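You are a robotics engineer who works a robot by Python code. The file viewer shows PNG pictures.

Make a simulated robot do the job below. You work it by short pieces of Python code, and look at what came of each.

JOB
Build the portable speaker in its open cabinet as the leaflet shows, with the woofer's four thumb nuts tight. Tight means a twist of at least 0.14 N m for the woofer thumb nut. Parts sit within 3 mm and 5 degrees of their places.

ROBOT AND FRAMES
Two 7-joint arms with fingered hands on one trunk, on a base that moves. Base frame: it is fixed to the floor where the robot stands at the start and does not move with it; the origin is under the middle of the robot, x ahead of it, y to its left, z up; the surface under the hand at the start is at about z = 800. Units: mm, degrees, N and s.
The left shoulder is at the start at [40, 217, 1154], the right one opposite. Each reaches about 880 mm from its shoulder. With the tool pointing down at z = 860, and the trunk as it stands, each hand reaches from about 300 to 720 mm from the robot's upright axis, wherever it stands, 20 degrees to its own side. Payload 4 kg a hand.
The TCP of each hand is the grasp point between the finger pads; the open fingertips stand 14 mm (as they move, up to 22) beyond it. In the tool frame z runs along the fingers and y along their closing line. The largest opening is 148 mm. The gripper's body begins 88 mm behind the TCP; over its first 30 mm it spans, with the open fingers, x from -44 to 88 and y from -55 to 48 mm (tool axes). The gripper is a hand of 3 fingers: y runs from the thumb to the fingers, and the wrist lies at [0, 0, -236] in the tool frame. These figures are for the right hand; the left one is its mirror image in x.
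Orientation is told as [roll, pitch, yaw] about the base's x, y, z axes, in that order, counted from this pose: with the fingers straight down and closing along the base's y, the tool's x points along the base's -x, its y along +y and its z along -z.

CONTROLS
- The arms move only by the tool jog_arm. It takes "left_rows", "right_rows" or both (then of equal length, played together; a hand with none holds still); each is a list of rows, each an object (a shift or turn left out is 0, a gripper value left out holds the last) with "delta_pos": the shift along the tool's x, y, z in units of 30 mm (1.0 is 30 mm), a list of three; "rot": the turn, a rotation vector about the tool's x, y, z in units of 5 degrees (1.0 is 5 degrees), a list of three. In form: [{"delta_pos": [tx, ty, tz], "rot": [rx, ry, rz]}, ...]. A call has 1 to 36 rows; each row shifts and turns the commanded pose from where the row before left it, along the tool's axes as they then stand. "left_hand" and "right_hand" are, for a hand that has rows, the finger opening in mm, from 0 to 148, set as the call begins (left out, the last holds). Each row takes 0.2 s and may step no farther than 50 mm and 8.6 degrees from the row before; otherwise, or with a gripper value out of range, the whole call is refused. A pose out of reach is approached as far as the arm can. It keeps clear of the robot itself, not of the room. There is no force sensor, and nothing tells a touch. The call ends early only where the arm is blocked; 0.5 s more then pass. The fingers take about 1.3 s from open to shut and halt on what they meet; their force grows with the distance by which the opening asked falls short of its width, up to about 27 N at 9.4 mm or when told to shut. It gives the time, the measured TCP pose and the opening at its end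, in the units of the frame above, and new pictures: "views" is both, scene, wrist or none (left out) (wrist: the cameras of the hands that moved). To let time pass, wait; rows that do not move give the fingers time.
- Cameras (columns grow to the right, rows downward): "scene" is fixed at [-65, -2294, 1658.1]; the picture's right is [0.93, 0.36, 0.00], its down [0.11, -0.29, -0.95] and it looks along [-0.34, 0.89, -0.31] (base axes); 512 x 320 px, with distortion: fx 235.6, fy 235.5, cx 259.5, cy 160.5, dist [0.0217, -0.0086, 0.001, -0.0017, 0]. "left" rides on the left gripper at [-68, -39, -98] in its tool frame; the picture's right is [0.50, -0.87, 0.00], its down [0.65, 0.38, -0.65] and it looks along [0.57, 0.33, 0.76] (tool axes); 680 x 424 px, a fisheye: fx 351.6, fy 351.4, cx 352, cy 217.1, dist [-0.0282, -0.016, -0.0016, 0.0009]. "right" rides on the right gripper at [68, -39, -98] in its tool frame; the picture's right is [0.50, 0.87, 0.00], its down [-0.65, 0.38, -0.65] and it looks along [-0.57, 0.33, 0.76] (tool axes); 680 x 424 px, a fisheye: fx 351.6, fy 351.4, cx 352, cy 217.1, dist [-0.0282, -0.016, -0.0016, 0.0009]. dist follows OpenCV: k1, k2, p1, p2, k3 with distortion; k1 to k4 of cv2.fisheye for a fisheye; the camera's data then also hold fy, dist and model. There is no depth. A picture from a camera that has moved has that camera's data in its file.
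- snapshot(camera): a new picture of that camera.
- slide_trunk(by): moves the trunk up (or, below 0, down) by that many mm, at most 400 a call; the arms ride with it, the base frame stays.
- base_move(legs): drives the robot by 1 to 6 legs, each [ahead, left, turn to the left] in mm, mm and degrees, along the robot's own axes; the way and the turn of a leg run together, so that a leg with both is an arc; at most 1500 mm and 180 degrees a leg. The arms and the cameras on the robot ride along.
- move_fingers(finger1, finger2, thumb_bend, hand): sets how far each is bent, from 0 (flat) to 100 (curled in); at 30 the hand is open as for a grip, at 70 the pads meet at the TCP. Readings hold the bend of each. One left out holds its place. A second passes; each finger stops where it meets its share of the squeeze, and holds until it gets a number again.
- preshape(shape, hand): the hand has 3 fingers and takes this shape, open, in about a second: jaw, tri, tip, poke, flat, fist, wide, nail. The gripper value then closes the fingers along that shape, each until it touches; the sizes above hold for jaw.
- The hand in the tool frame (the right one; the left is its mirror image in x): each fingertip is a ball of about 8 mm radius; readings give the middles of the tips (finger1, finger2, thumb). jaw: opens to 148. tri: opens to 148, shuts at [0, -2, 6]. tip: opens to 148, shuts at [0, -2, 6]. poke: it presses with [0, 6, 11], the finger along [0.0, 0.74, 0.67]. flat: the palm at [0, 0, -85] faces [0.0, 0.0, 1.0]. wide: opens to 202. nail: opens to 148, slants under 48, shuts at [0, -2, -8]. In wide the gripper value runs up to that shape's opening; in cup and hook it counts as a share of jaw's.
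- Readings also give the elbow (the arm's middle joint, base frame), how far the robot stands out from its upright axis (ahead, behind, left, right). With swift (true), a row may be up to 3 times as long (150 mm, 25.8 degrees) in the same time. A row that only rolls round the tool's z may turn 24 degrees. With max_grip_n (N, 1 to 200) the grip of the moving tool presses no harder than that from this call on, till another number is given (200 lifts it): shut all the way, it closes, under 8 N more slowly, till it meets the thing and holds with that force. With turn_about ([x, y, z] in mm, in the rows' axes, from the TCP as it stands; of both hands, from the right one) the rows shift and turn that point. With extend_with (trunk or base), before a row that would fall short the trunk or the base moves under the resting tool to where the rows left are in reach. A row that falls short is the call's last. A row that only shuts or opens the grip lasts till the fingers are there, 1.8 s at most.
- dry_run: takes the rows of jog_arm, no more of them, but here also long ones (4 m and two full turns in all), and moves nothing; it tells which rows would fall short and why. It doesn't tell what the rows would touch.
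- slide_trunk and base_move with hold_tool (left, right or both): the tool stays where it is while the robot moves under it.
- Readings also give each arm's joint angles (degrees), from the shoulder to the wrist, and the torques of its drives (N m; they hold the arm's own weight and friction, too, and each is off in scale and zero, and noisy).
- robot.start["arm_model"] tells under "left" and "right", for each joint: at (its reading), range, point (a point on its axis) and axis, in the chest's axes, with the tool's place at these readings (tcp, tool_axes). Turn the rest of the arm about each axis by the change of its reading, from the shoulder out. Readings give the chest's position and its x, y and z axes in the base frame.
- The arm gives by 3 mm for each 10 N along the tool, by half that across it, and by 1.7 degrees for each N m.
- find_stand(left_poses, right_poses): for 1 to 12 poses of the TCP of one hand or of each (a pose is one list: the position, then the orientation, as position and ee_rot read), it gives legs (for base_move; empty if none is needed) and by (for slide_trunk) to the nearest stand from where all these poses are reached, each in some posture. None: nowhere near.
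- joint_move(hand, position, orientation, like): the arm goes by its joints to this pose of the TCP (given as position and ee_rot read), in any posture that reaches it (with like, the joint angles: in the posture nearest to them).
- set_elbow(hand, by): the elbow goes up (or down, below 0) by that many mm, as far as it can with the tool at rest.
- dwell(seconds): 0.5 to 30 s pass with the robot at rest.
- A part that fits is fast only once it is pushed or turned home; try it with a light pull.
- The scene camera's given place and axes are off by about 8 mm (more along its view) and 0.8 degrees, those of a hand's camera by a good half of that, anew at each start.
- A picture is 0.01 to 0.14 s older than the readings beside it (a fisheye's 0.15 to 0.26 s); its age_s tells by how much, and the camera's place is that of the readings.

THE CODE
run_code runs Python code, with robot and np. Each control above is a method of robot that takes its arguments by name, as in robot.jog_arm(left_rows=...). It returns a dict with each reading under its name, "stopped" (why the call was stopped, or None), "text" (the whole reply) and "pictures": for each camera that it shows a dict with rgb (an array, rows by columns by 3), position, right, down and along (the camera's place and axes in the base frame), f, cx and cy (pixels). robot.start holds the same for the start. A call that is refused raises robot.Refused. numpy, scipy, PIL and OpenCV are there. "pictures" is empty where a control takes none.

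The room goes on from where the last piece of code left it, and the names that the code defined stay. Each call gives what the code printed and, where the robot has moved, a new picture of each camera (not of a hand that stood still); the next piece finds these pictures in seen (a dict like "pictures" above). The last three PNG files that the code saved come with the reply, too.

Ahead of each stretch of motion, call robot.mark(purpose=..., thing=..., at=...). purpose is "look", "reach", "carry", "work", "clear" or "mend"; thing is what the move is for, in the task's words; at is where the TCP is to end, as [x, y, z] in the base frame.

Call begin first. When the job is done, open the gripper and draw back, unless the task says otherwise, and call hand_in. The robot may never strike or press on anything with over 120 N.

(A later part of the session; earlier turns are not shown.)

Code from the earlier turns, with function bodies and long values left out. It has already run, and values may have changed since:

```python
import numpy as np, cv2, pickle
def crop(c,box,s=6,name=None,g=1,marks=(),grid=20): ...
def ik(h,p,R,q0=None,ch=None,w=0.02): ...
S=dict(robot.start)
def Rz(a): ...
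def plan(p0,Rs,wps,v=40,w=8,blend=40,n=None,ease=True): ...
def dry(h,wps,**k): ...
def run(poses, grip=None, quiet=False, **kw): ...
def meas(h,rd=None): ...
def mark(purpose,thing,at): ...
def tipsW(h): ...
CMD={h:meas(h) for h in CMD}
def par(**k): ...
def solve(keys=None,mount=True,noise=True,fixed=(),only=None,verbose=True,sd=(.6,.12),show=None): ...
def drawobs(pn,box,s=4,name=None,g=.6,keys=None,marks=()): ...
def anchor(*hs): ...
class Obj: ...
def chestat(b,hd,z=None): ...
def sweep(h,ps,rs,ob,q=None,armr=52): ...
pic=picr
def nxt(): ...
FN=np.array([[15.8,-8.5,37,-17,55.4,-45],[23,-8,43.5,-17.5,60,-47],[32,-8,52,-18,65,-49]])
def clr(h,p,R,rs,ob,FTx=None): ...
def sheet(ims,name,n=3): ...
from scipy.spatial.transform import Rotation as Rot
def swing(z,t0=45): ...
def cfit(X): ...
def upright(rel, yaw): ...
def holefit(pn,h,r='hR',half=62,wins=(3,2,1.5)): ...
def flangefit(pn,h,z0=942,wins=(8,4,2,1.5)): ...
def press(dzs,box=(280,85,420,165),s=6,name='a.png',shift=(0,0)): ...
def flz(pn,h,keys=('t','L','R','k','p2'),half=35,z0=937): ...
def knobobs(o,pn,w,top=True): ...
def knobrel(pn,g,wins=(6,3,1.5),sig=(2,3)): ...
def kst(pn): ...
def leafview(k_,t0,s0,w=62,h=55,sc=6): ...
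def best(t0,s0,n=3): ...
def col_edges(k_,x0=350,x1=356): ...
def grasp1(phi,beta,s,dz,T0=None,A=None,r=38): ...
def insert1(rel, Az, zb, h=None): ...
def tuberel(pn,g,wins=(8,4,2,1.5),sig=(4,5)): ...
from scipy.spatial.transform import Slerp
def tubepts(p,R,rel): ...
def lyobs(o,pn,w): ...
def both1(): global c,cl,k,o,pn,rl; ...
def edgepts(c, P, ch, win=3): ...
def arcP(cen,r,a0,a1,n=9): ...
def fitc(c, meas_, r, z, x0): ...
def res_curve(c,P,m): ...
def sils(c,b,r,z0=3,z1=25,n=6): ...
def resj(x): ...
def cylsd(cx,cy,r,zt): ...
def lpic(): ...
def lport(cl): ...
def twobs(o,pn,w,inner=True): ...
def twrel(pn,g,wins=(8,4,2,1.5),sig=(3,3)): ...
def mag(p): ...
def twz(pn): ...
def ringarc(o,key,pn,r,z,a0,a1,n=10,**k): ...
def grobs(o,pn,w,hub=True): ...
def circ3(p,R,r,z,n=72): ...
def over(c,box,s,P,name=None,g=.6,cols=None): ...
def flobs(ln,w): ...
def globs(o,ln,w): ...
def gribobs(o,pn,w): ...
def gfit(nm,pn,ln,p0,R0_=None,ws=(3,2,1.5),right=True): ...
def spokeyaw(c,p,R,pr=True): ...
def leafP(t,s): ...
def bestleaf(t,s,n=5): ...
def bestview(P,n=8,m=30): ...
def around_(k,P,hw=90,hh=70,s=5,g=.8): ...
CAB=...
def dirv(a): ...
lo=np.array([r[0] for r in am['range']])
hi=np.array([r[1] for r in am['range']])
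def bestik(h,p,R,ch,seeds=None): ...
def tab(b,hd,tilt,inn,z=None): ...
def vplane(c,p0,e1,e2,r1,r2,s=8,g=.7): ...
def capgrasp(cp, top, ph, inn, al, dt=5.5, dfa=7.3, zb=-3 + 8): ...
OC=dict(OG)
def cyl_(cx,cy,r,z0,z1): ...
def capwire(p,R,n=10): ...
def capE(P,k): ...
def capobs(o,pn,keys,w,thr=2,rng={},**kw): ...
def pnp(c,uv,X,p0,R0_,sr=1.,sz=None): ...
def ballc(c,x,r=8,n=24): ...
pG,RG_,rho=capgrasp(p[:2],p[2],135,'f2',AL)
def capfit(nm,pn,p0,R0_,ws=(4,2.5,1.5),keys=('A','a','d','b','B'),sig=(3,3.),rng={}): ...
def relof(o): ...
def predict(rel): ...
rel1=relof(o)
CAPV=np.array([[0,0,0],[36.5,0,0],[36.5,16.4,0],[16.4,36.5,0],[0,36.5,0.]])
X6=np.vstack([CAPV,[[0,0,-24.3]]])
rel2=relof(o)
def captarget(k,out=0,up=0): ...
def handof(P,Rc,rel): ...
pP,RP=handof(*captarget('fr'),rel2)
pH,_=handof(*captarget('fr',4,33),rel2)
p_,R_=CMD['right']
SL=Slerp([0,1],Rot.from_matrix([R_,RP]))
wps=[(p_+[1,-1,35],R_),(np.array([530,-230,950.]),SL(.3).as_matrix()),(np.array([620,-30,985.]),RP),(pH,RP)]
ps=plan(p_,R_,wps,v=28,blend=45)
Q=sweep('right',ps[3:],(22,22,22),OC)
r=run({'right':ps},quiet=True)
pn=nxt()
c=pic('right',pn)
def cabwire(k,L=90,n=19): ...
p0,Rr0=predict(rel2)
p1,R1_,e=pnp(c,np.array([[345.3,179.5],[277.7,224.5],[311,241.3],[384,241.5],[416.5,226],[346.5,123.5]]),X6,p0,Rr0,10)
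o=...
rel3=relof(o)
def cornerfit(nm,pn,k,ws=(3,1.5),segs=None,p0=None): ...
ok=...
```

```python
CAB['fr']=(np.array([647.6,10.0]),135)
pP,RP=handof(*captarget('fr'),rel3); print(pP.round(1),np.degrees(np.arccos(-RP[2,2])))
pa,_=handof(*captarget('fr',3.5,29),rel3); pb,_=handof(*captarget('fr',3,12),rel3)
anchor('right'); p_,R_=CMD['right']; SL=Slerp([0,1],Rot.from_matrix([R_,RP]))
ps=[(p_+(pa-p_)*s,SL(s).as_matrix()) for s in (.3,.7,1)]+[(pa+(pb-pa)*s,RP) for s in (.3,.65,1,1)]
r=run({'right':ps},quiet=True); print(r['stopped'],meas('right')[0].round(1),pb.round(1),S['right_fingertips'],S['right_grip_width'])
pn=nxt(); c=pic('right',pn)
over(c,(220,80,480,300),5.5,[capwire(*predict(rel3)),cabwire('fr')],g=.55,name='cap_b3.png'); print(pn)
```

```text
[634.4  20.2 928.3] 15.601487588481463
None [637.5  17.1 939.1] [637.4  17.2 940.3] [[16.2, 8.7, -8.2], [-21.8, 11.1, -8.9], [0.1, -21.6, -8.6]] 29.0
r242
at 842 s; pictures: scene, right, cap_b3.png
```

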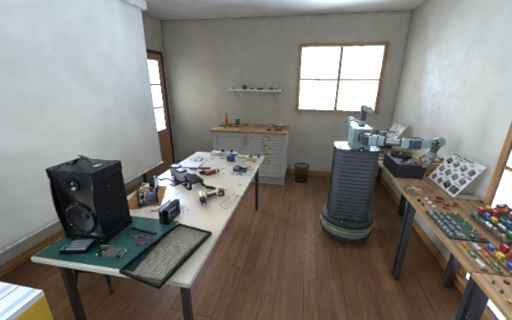

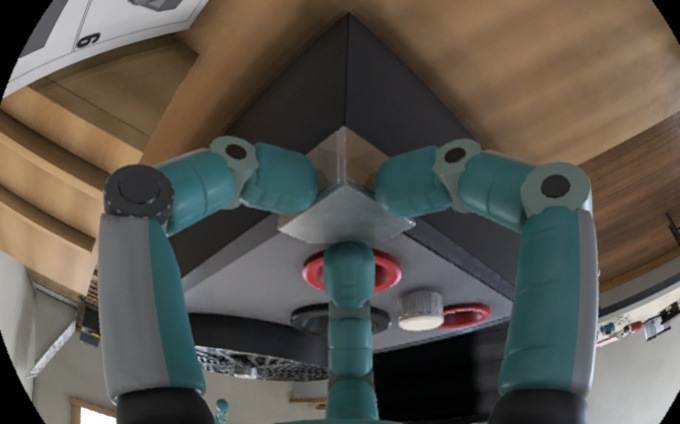

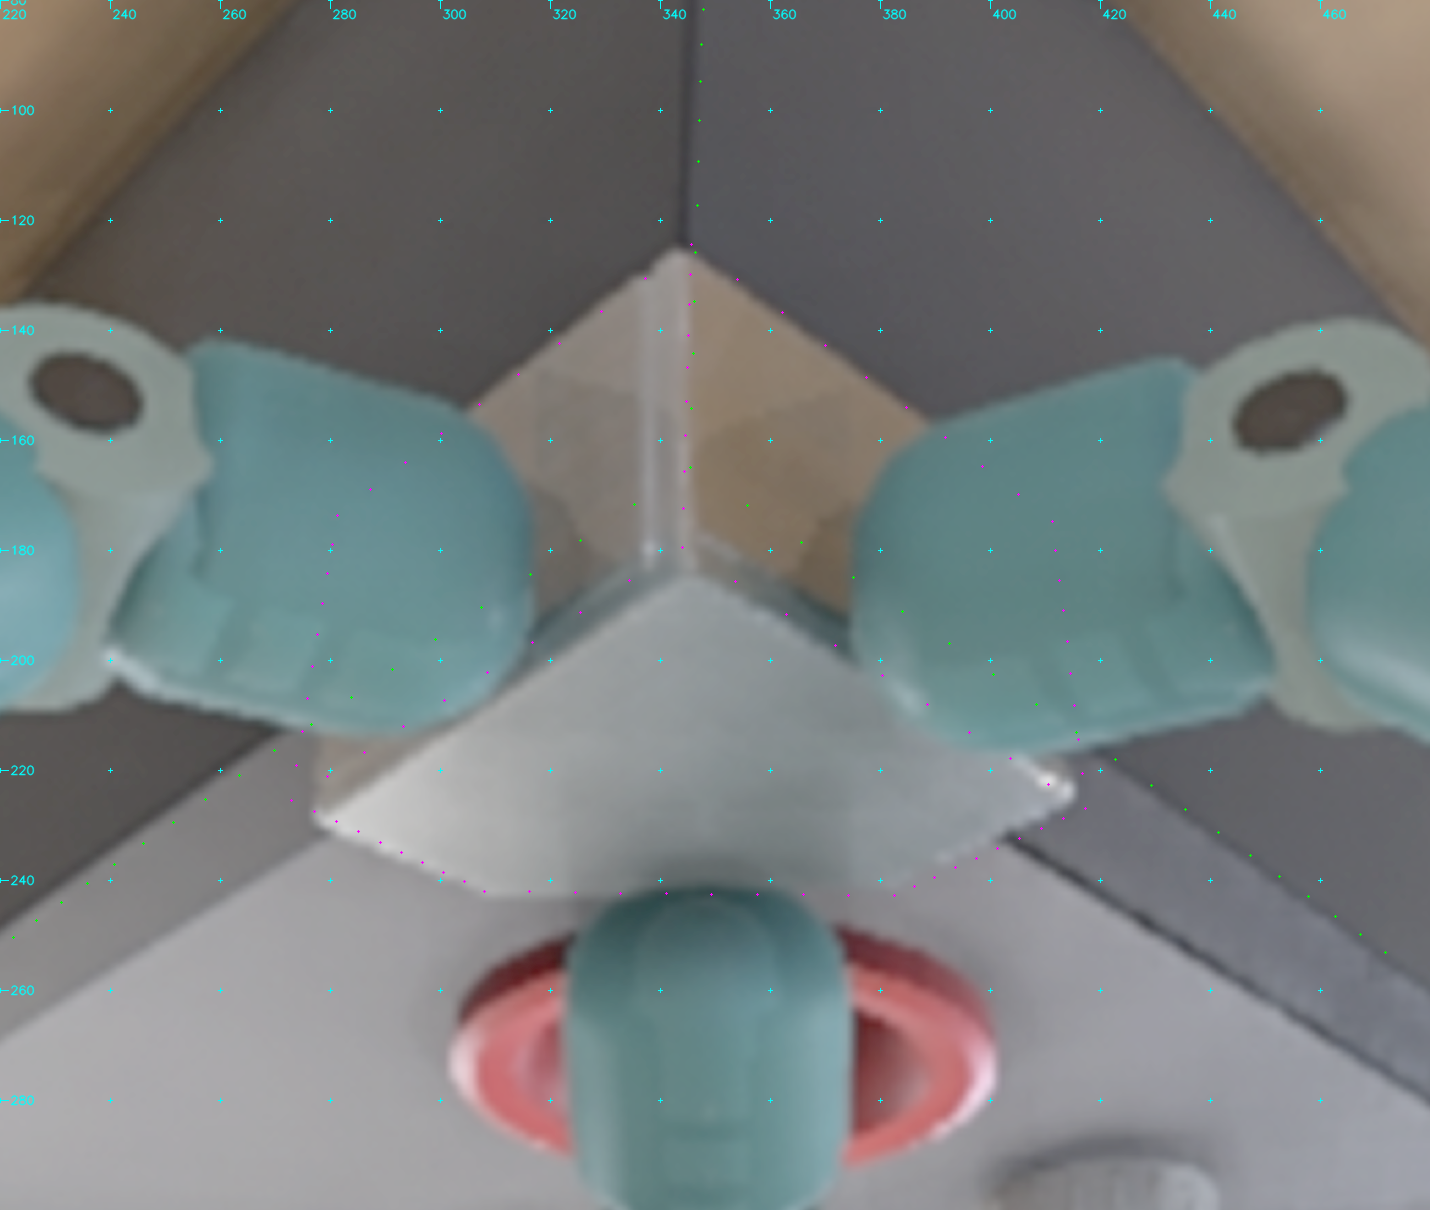

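```python
p0,Rr0=predict(rel3)
p1,R1_,e=pnp(c,np.array([[345.5,184],[276.5,228.7],[310,242.7],[383,241.3],[416,223.3],[343,124.7]]),X6,p0,Rr0,10); print(p1.round(1),np.degrees(R1_[:2,2]).round(1),e)
o=capfit('c1e',pn,p1,R1_,ws=(1.5,1.2),sig=(1.5,2.5),keys=('A','B','a','b','d','Ab','Bb'),rng=dict(A=(.08,.35),B=(.65,.92),a=(.1,.9),b=(.1,.9),Ab=(.05,.5),Bb=(.05,.5))); rel4=relof(o); print(rel4[0].round(2))
ok=cornerfit('kfr2',pn,'fr',ws=(5,2.5,1.5),segs=dict(x=((55,0,0),(85,0,0)),y=((0,55,0),(0,85,0)),z=((0,0,-25),(0,0,-125)),xb=((5,0,-133),(130,0,-133)),yb=((0,5,-133),(0,130,-133))))
print(ok.pose()[0])
drawobs(pn,(160,0,540,300),4,'cap_b4.png',keys=lambda k:k[0].startswith('kfr2:') or k[0].startswith('c1e:'),g=.55)
```

```text
[652.2   4.7 948.7] [-3.7 -0.3] 0.8524512174582005
c1e_rx=-0.3(0.2) c1e_ry=-0.1(0.2) c1e_rz=-0.1(0.4) c1e_x=653.2(0.1) c1e_y=3.6(0.1) c1e_z=949.9(0.2)

rms 0.32 bad: []
c1e [653.24   3.63 949.9 ] normal [-3.84  0.03] yaw 90.03
[ 14.09  -9.76 -15.91]
kfr2_rx=-0.1(0.2) kfr2_ry=0.0(0.2) kfr2_rz=-0.4(0.1) kfr2_x=648.2(0.6) kfr2_y=10.0(0.7) kfr2_z=935.4(0.6)

rms 0.2 bad: []
[648.2387209    9.97485142 935.37926593]
at 842 s; pictures: cap_b4.png
```

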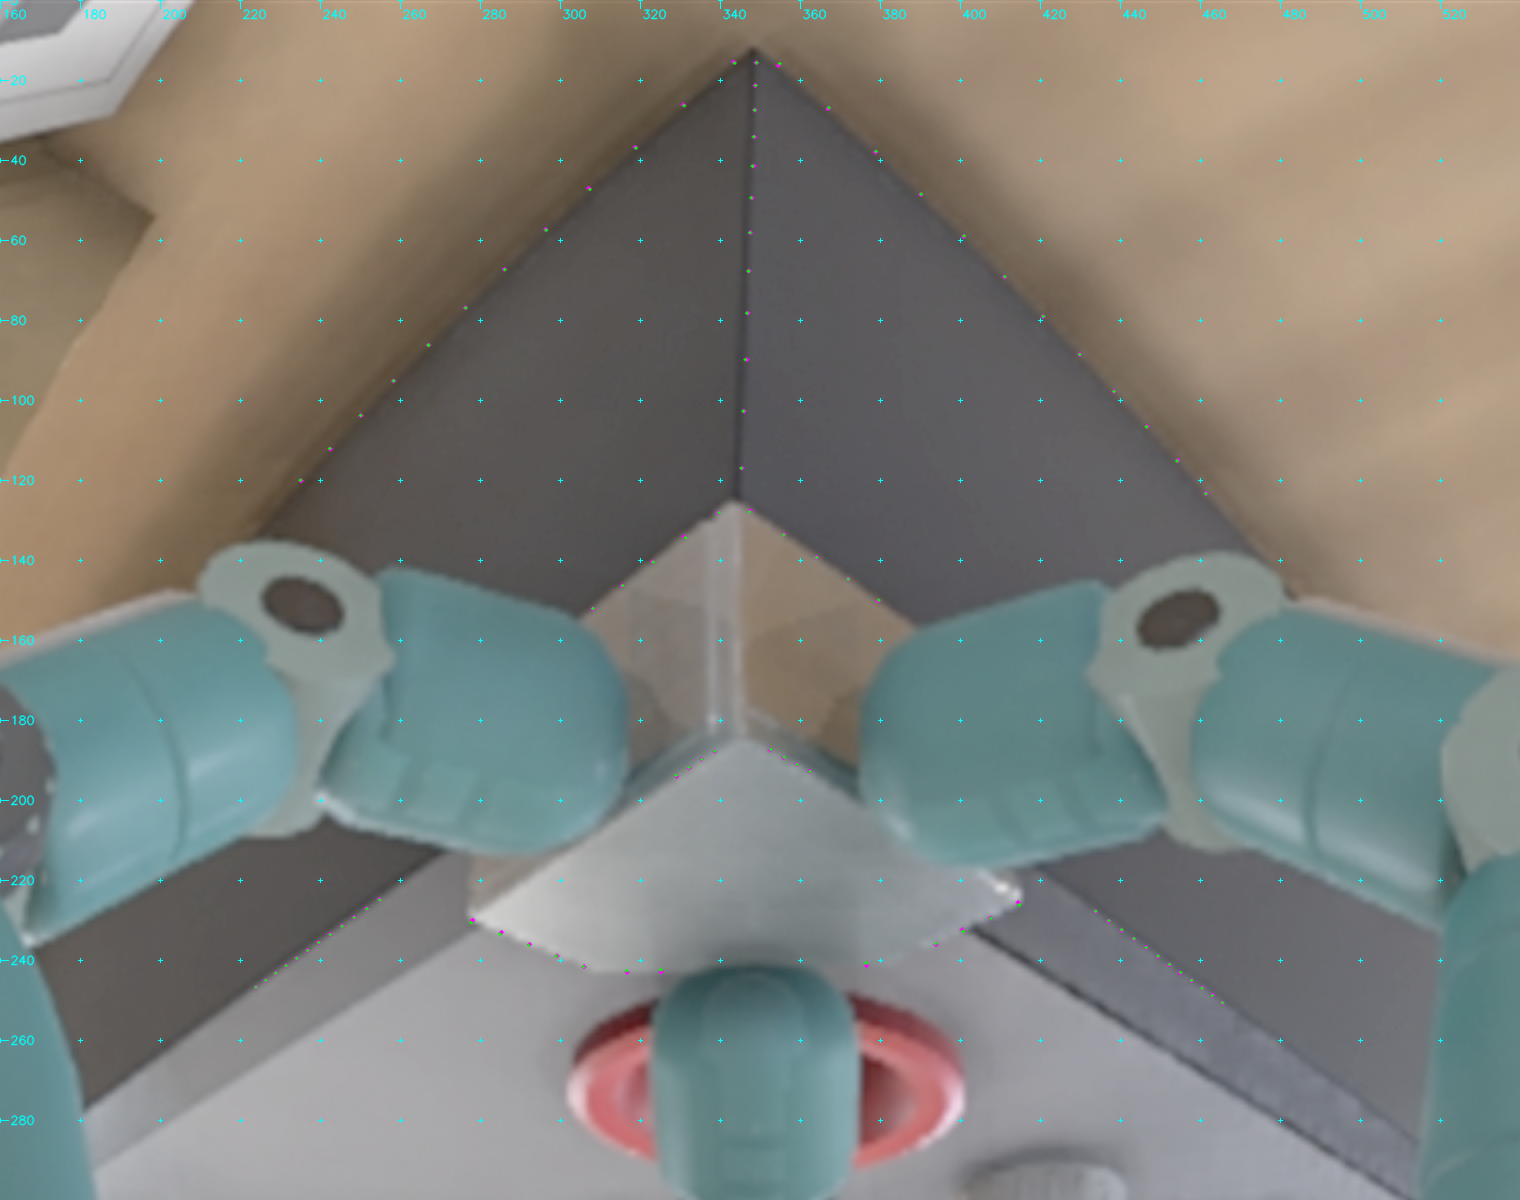

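```python
pc,Rc=o.pose(); pt,Rt=meas('right'); p_,R_=CMD['right']
dR=Rot.from_rotvec([0,2.5,0],degrees=True).as_matrix()
piv=pc+Rc@[15,15,-5]
goal=np.array([648.2+3-.5,10-3+.5,938.4]); 
pc2=piv+dR@(pc-piv); sh=goal-pc2
t1=p_+(piv+dR@(pt-piv)-pt)+sh; R1h=dR@R_; print(sh.round(1),t1.round(1))
SL=Slerp([0,1],Rot.from_matrix([R_,R1h]))
ps=[(p_+(t1-p_)*[a_,a_,b_],SL(a_).as_matrix()) for a_,b_ in ((.4,.25),(.75,.55),(1,.8),(1,1.05),(1,1.05))]
r=run({'right':ps},quiet=True); print(r['stopped'],meas('right')[0].round(1),S['right_fingertips'],S['right_grip_width'])
pn=nxt(); c=pic('right',pn)
CAB['fr']=(np.array([648.2,10.0]),135)
Pk,Rk=captarget('fr',-.3,.6)
over(c,(220,80,480,300),5.5,[capwire(Pk,Rk),cabwire('fr')+[0,0,.6]],g=.55,name='cap_b5.png'); print(pn)
```

```text
[ -2.8   3.9 -10.9] [634.4  21.1 929.5]
None [636.6  20.1 929.7] [[15.7, 8.7, -10.4], [-21.8, 11.1, -8.9], [0.1, -21.6, -8.6]] 30.3
r243
at 844 s; pictures: scene, right, cap_b5.png
```

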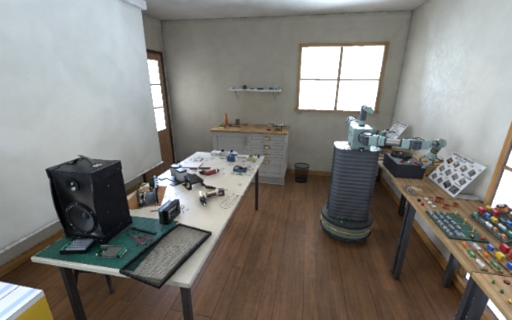

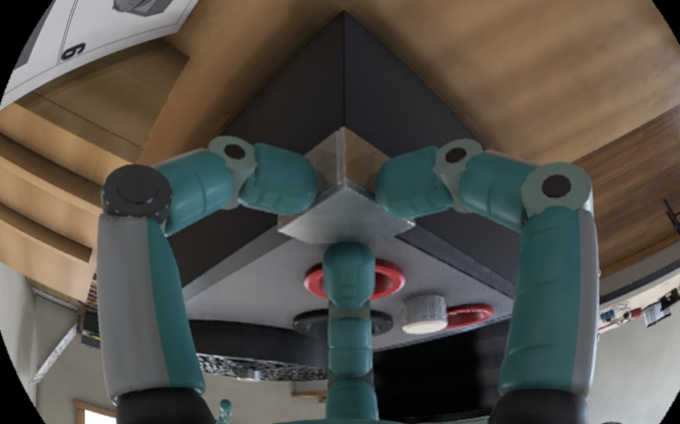

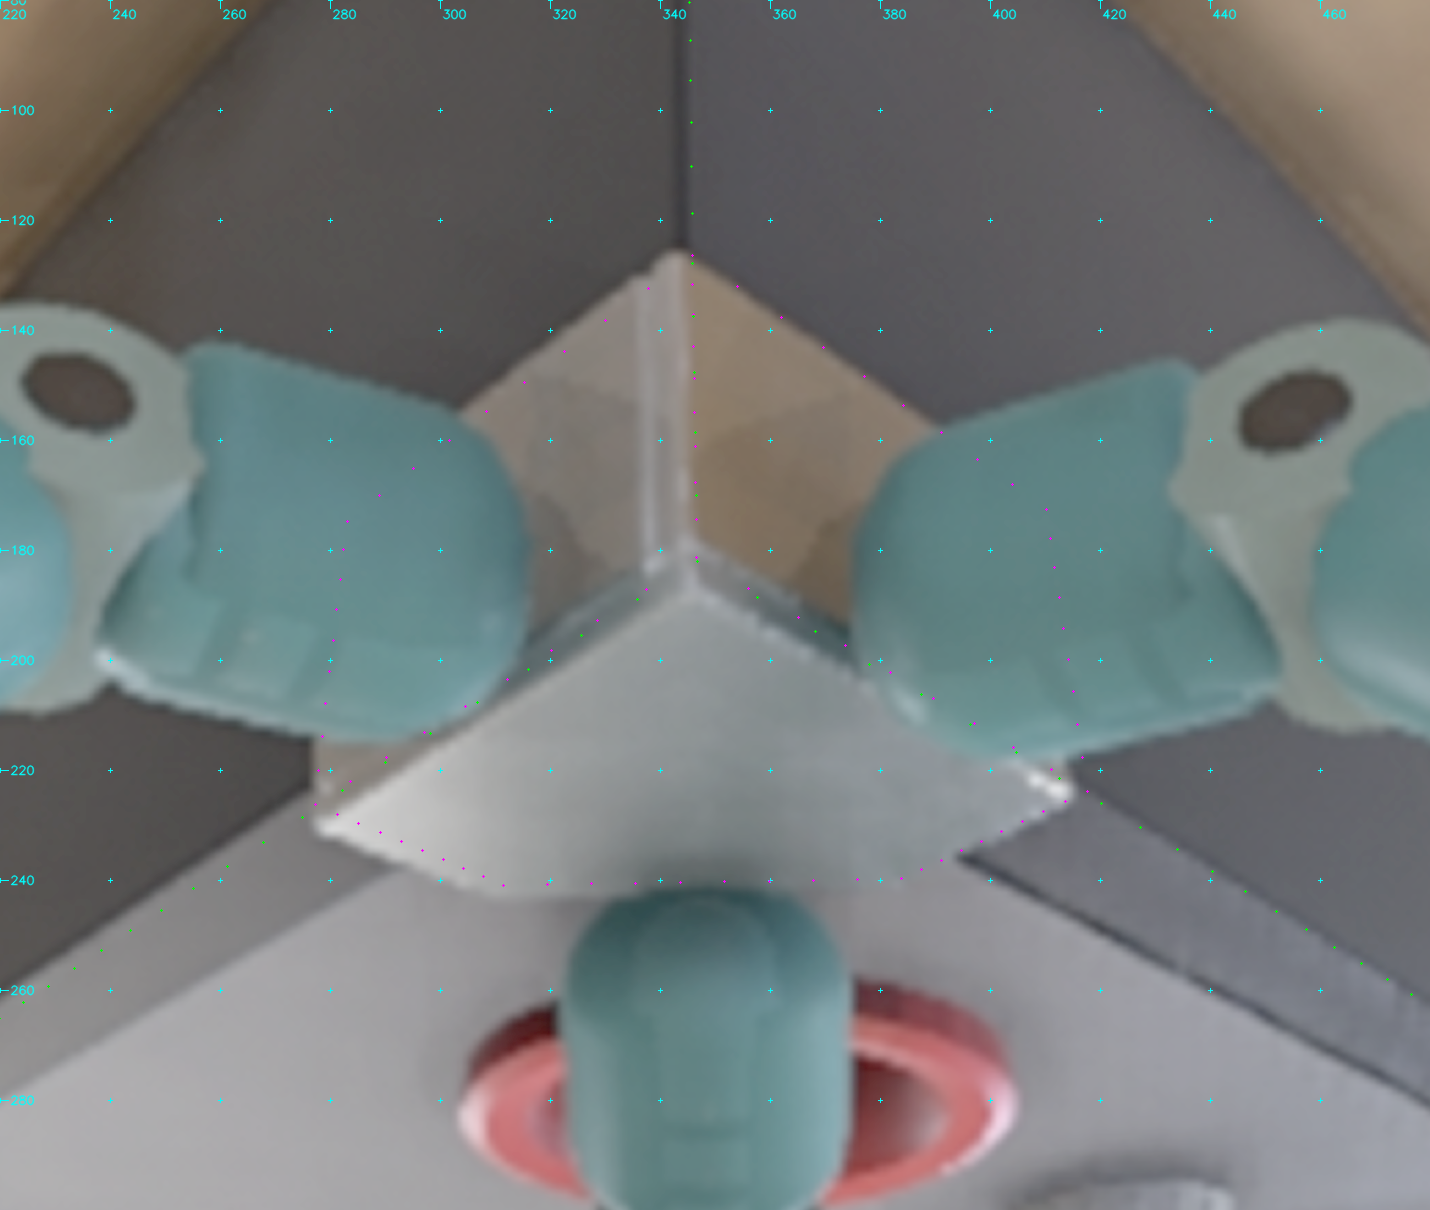

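```python
mark('clear','corner cap',[636,20,945])
p_,R_=CMD['right']
r=run({'right':[(p_,R_),(p_,R_),(p_+[0,0,1],R_)]},{'right':42},quiet=True,max_grip_n=200); print(r['stopped'],meas('right')[0].round(1),S['right_fingertips'],S['right_grip_width'])
pn=nxt(); c=pic('right',pn)
def seatfit(nm,pn,k,segs=None,rng={},keys=('A','B','a','b','d','Ab','Bb'),ws=(4,2.5,1.5)):
    segs=segs or dict(x=((48,0,0),(85,0,0)),y=((0,48,0),(0,85,0)),z=((0,0,-28),(0,0,-125)),xb=((5,0,-133),(130,0,-133)),yb=((0,5,-133),(0,130,-133)))
    ok=cornerfit('k'+nm,pn,k,ws=(5,2.5,1.5),segs=segs); pk,Rk=ok.pose(); print('corner',pk.round(2))
    rg=dict(A=(.08,.55),B=(.45,.92),Ab=(.05,.6),Bb=(.05,.6)); rg.update(rng)
    o=capfit('c'+nm,pn,pk+Rk@[-3.3,-3.3,3],Rk,ws=ws,sig=(1.5,1.5),keys=keys,rng=rg); p,R=o.pose()
    print('cap in corner frame',(Rk.T@(p-pk)).round(2),Rot.from_matrix(Rk.T@R).as_rotvec(degrees=True).round(2)); return ok,o
ok,o=seatfit('s1',pn,'fr')
drawobs(pn,(220,80,480,300),5.5,'cap_b6.png',keys=lambda k:k[0].startswith('ks1:') or k[0].startswith('cs1:'),g=.55); print(pn)
```

```text
None [634.   20.6 928.3] [[25.2, 13.7, -8.0], [-25.2, 14.9, -8.6], [-0.1, -28.5, -7.7]] 41.4
ks1_rx=-0.2(0.2) ks1_ry=-0.0(0.2) ks1_rz=-0.3(0.1) ks1_x=649.0(0.6) ks1_y=9.5(0.6) ks1_z=936.0(0.5)

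rms 0.21 bad: []
corner [649.     9.52 936.01]
cs1_rx=-0.6(0.2) cs1_ry=-1.5(0.2) cs1_rz=-0.1(0.4) cs1_x=653.9(0.2) cs1_y=4.3(0.2) cs1_z=941.6(0.2)

rms 0.44 bad: []
cs1 [653.94   4.34 941.61] normal [-1.46  0.79] yaw 89.4
cap in corner frame [-5.15 -4.98  5.58] [-1.46  0.61 -0.11]
r244
at 845 s; pictures: scene, right, cap_b6.png
```

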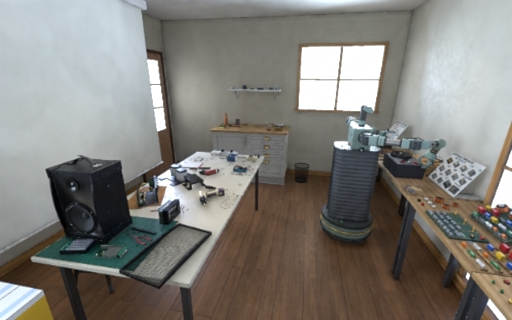

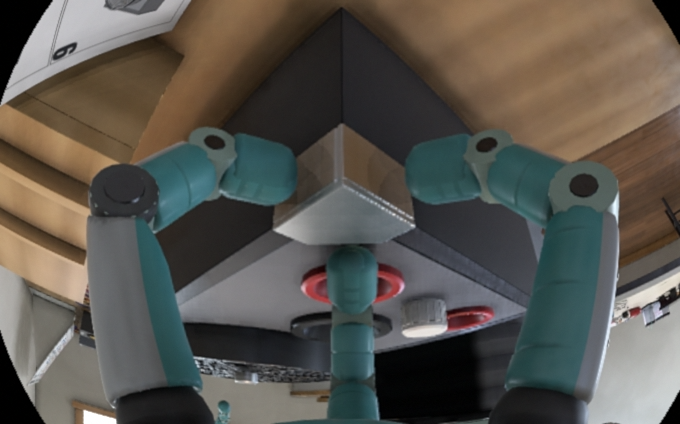

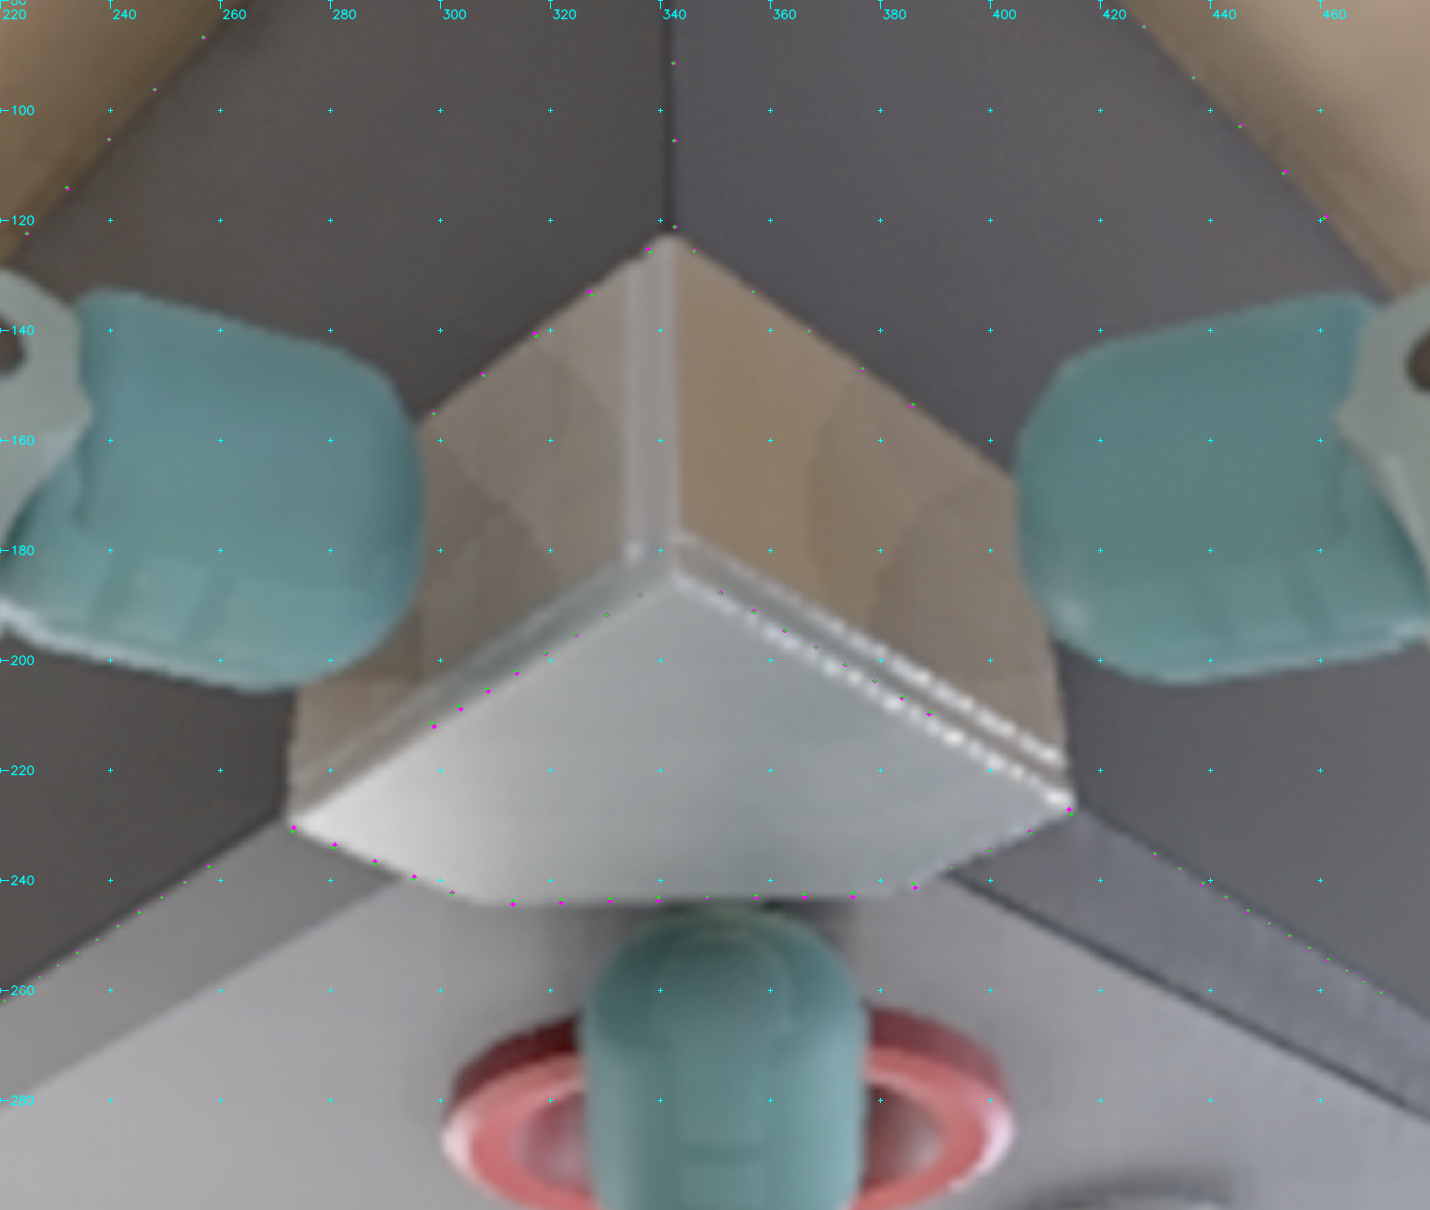

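```python
def cappress(k,inn,top=939.0,over_=6.5):
    cp,ph=CAB[k]; d=dirv(ph); p_,R_=CMD['right']; i={'f1':0,'f2':1,'th':2}[inn]
    b=tipsW('right')[i]; tgt=np.array([*cp,top+11.2])+19*d
    sh=tgt-b; print('ball',b.round(1),'shift',sh.round(1))
    up=sh[2]+5
    P=[p_+[0,0,up*.6],p_+[0,0,up]+sh*[.2,.2,0],p_+[0,0,up]+sh*[.85,.85,0],p_+sh+[0,0,1.5],p_+sh+[0,0,-over_*.5]+d*.7,p_+sh+[0,0,-over_]+d*1.5,p_+sh+[0,0,-over_]+d*1.5]
    mark('work','corner cap',P[-1])
    r=run({'right':[(p,R_) for p in P]},quiet=True); print(r['stopped'],meas('right')[0].round(1),P[-1].round(1),S['right_fingertips'],tipsW('right')[i].round(1))
cappress('fr','f2')
pn=nxt(); c=pic('right',pn)
crop(c,(220,100,480,320),5.5,name='cap_b7.png',g=.55); print(pn)
```

```text
ball [615.9  38.4 945.2] shift [ 18.9 -14.9   5. ]
None [651.8   7.  930.2] [652.2   7.2 928.4] [[25.2, 13.7, -8.0], [-23.6, 14.9, -8.8], [-0.1, -28.5, -7.7]] [634.1  23.2 946.9]
r245
at 847 s; pictures: scene, right, cap_b7.png
```

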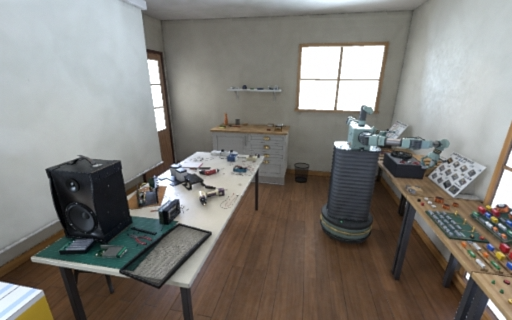

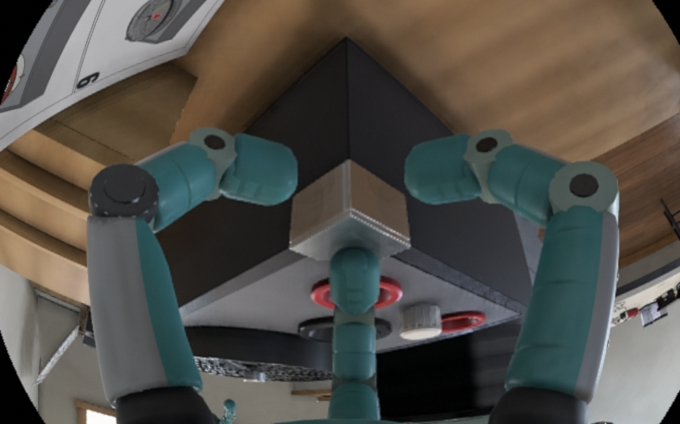

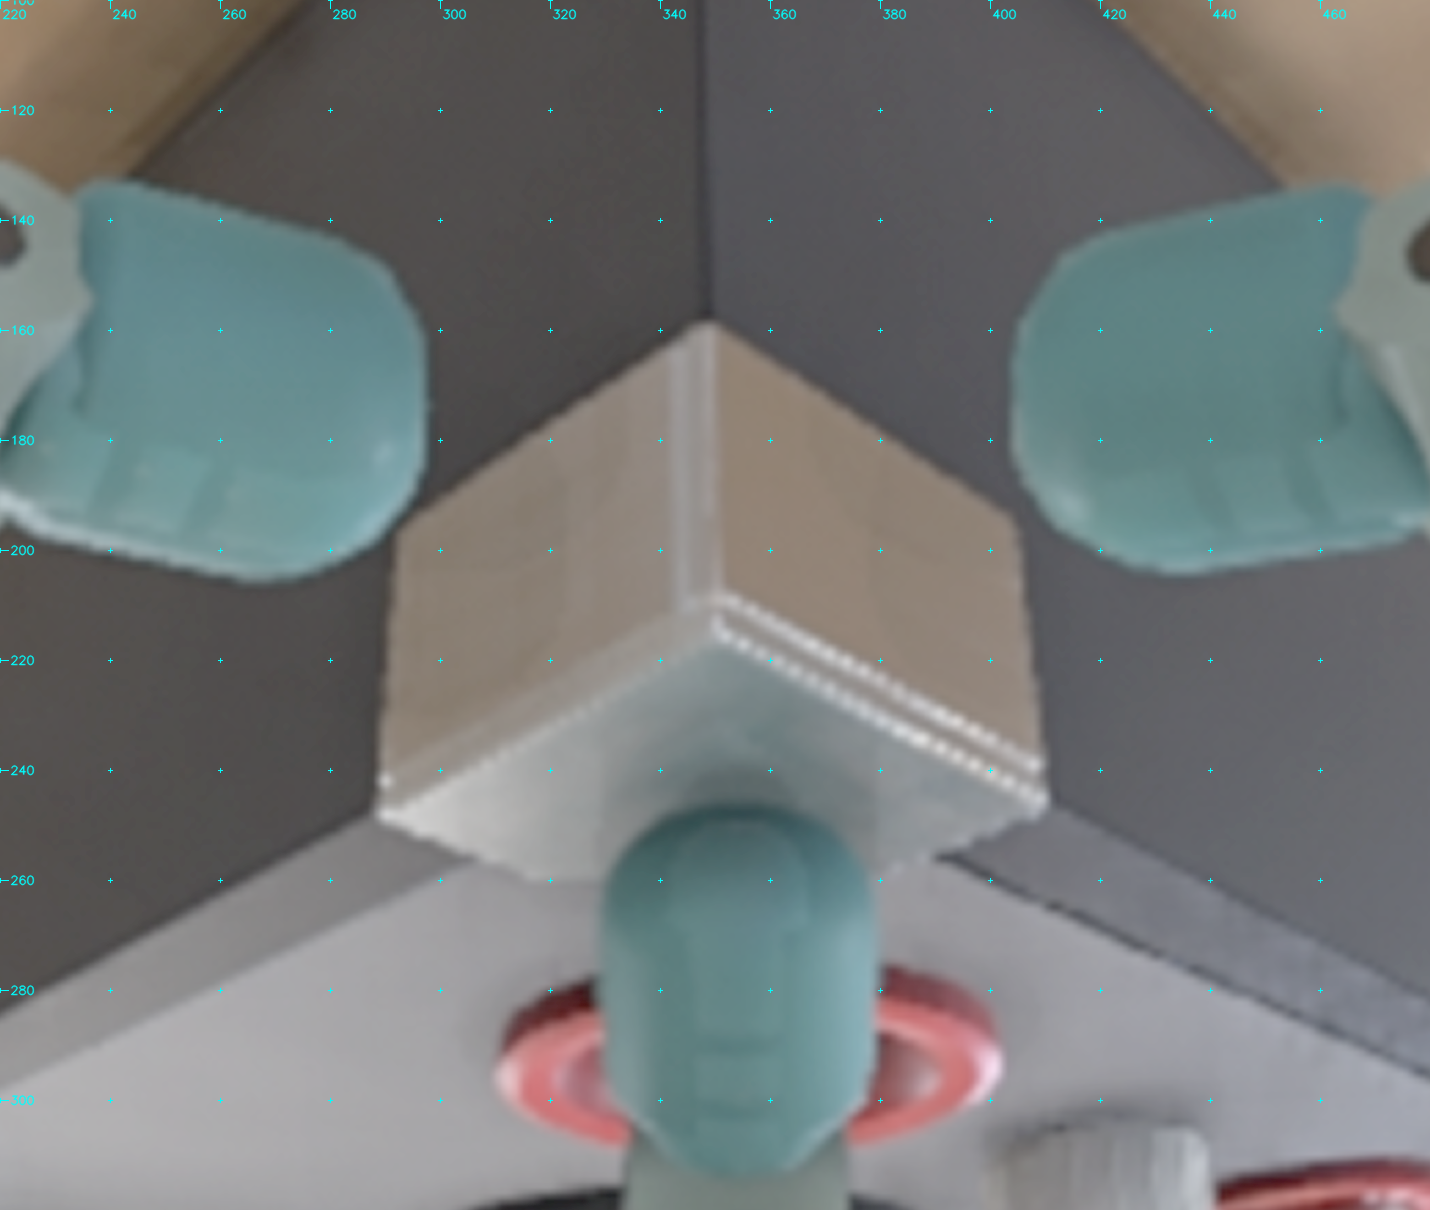

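```python
BLK={'nr':(np.array([412.6,-342.]),45),'nl':(np.array([412.8,-245.7]),-45),'fl':(np.array([509.,-246.]),225)}
def evalstand(b,hd,jobs,pr=False):
    ch=chestat(np.array(b),hd,None); mm=[]
    for kind,k,inn,al in jobs:
        if kind=='pick': p,R,_=capgrasp(BLK[k][0],837.5,BLK[k][1],inn,al)
        else: p,R,_=capgrasp(CAB[k][0]-3.2*2**.5*dirv(CAB[k][1])[:2],937.8,CAB[k][1],inn,al)
        best=None
        for j7 in(-110,110):
            q=np.array([98,45,-100,80,-108,112,j7],float); q,e=ik('right',p,R,q,ch)
            m=np.minimum(q-lo,hi-q); m[3]=min(q[3]-35,144-q[3]); sc=m.min()-3*e
            if best is None or sc>best[0]: best=(sc,q,e)
        mm.append(round(float(best[0])))
        if pr: print(kind,k,inn,np.round(best[1]).astype(int),best[2])
    return mm
jobs=[('place','nr','f2',17),('pick','fl','f2',20),('place','fl','f2',23),('pick','nl','f2',20),('pick','nl','th',20),('pick','nl','f1',20),('place','nl','f2',23),('place','nl','th',23),('place','nl','f1',23)]
for t_ in (360,410,460):
    for hd in (8,16,24):
        print(t_,hd,evalstand((80,t_),hd,jobs))
print(S['left_elbow'],[ (k,S[k]) for k in S if 'stands out' in k or 'ahead' in k])
```

```text
360 8 [3, 34, 7, 17, 32, 36, 19, 19, 19]
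360 16 [-18, 32, 24, 22, 28, 30, 13, 13, 13]
360 24 [-33, 35, 36, 10, 17, 11, 8, 8, 8]
410 8 [10, 29, 19, 26, 39, 40, 10, 10, 10]
410 16 [8, 32, 33, 28, 28, 30, 5, 5, 5]
410 24 [7, 32, 39, 25, 17, 20, -35, -35, -34]
460 8 [18, 12, 28, 30, 39, 42, 3, 3, 3]
460 16 [16, 17, 38, 26, 30, 31, -55, -55, -55]
460 24 [12, 19, 38, 15, 19, 21, -125, -125, -125]
[-39.9, 810.2, 1189.6] [('stands out', [679.0, 276.0, 649.0, 445.0])]
at 847 s; pictures: none, as the robot has not moved
```

```python
p_,R_=CMD['right']
t1=p_+[0,0,-5]+dirv(135)*.5
r=run({'right':[(p_+(t1-p_)*.5,R_),(t1,R_),(t1,R_)]},quiet=True); print(r['stopped'],meas('right')[0].round(1),S['right_fingertips'],tipsW('right')[1].round(1))
pn=nxt(); c=pic('right',pn); im1=crop(c,(260,130,440,290),5,g=.55)
pG,RG_,rho=capgrasp(BLK['nr'][0],837.4,45,'th',20); print(pG.round(1))
m,Rm=meas('right'); SL=Slerp([0,1],Rot.from_matrix([R_,RG_]))
mark('clear','corner cap',m+[0,0,25])
r=run({'right':[(t1+[0,0,6],R_),(t1+[0,0,15],R_),(t1+[2,-2,30],R_)]},quiet=True); print(meas('right')[0].round(1))
pn=nxt(); c=pic('right',pn); kS1=pn
sheet([im1,crop(c,(260,70,440,230),5,g=.55)],'cap_b8.png',2)
par(cD=(24.8,1.)); 
ok,o=seatfit('s1b',pn,'fr',keys=('A','B','a','b','d'),rng=dict(A=(.08,.9),B=(.1,.92)),segs=dict(x=((40,0,0),(62,0,0)),y=((0,40,0),(0,62,0)),z=((0,0,-28),(0,0,-110))))
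drawobs(pn,(220,40,480,240),5.5,'cap_b9.png',keys=lambda k:k[0].startswith('ks1b:') or k[0].startswith('cs1b:'),g=.55); print(pn)
```

```text
None [651.9   6.2 930.4] [[25.2, 13.7, -8.0], [-25.4, 15.7, -10.4], [-0.1, -28.5, -7.7]] [633.3  23.4 949.4]
[ 429.4 -325.2  826.6]
[652.9   4.4 954. ]
ks1b_rx=-0.1(0.2) ks1b_ry=0.1(0.2) ks1b_rz=-0.3(0.2) ks1b_x=647.7(1.4) ks1b_y=10.2(1.3) ks1b_z=935.4(1.6)

rms 0.19 bad: []
corner [647.68  10.18 935.42]
cs1b_rx=0.7(0.4) cs1b_ry=-0.7(0.4) cs1b_rz=-0.3(0.5) cs1b_x=650.7(0.5) cs1b_y=6.7(0.5) cs1b_z=937.6(0.6)

rms 0.23 bad: []
cs1b [650.73   6.67 937.6 ] normal [-0.58 -0.55] yaw 89.2
cap in corner frame [-3.49 -3.08  2.18] [-0.69 -0.66 -0.32]
r247
at 849 s; pictures: scene, right, cap_b8.png, cap_b9.png
```

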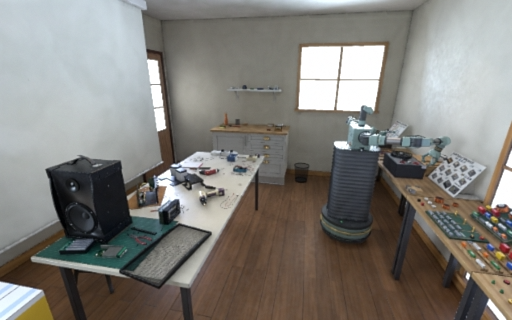

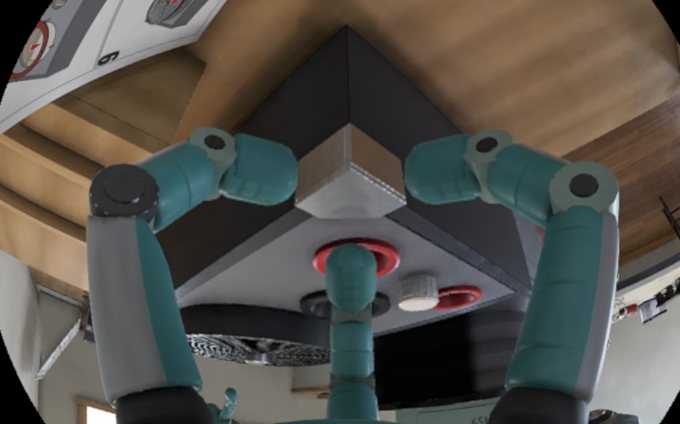

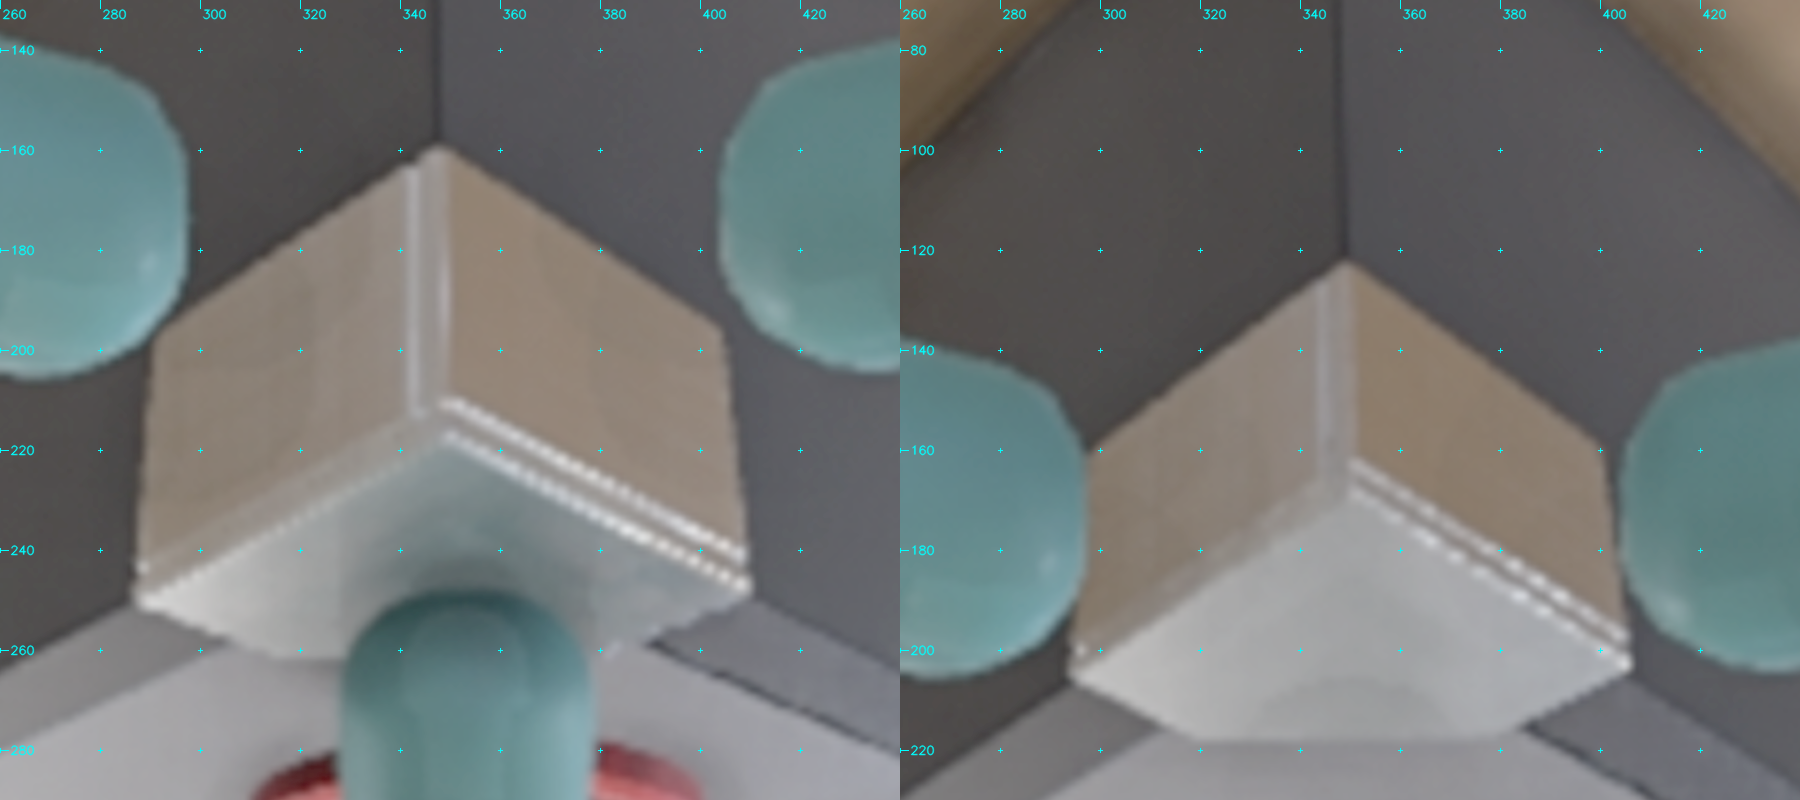

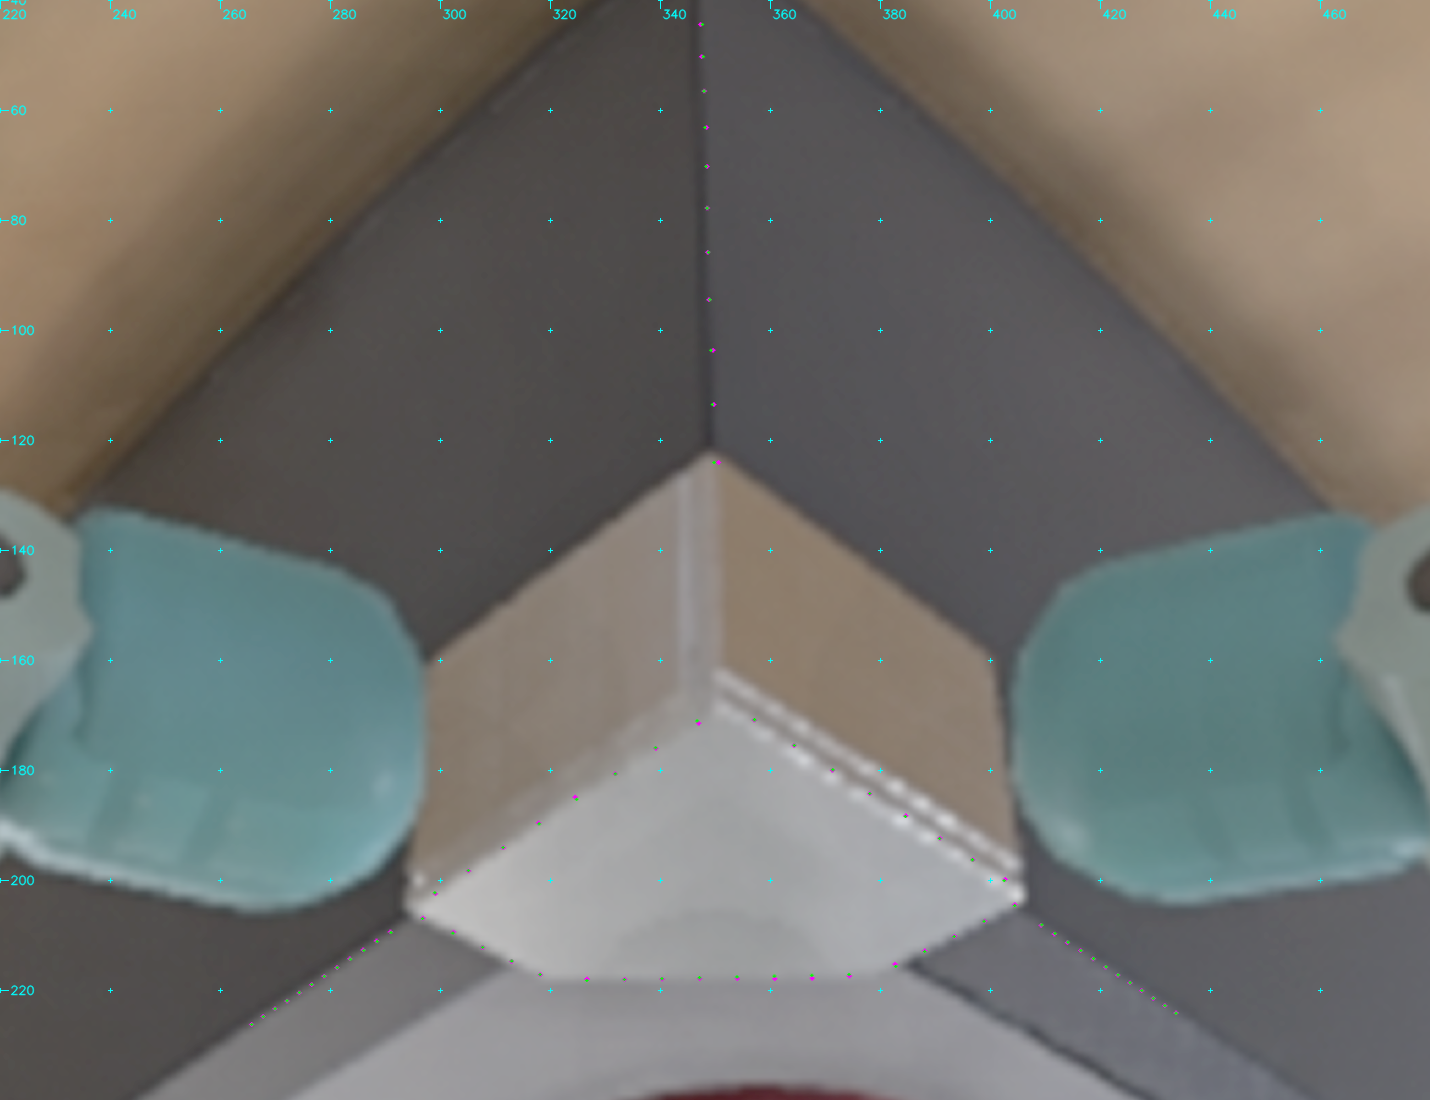

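```python
anchor('right'); p_,R_=CMD['right']; SL=Slerp([0,1],Rot.from_matrix([R_,RG_]))
OC['cap_fr']=cyl_(633,25,26,910,938.5)
wps=[(np.array([630,-50,975.]),SL(.12).as_matrix()),(np.array([470,-280,930.]),SL(.85).as_matrix()),(pG+[0,0,30],RG_)]
ps=plan(p_,R_,wps,v=42,blend=60); print(len(ps))
Q=sweep('right',ps[1:],(31,31,31),OC); print(Q[::3].round(0))
d=dry('right',wps,v=42,blend=60)
if 'every row' in d['text']:
    mark('reach','corner cap',pG)
    r=run({'right':ps},{'right':46},quiet=True); print(r['stopped'],meas('right')[0].round(1),S['right_joint angles'])
    pn=nxt(); c=pic('right',pn); kC2=pn
    W4=[capwire(np.array([*BLK[k][0],837.4]),Rz(BLK[k][1]-45)) for k in BLK]
    over(c,(140,20,560,330),3.6,W4,'cap_c1.png',g=.8); print(pn)
```

```text
13
right ikerr 0 [(15.3, 'block', 'f20'), (38.1, 'cap_fr', 'th0'), (44.2, 'cab', 'th0'), (47.8, 'table', 'f10'), (58.7, 'bc', 'f11')] q end [  92.6   96.4 -106.2   97.3  -97.2   74.   -70.2]
[[  98.   36.  -99.   66. -106.  115.  -27.]
 [  99.   58.  -97.   88. -108.  107.  -31.]
 [  98.   79.  -97.  100. -109.   98.  -46.]
 [  95.   94. -102.  100. -102.   83.  -64.]]
13 rows: every row is in reach
right fingertips at the last pose, as now bent (base frame): [[490.0, -276.0, 858.0], [449.0, -247.0, 858.0], [493.0, -229.0, 872.0]]
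None [ 430.  -324.9  854.9] [88.4, 97.1, -102.6, 98.0, -96.4, 72.9, -70.3]
r248
at 853 s; pictures: scene, right, cap_c1.png
```

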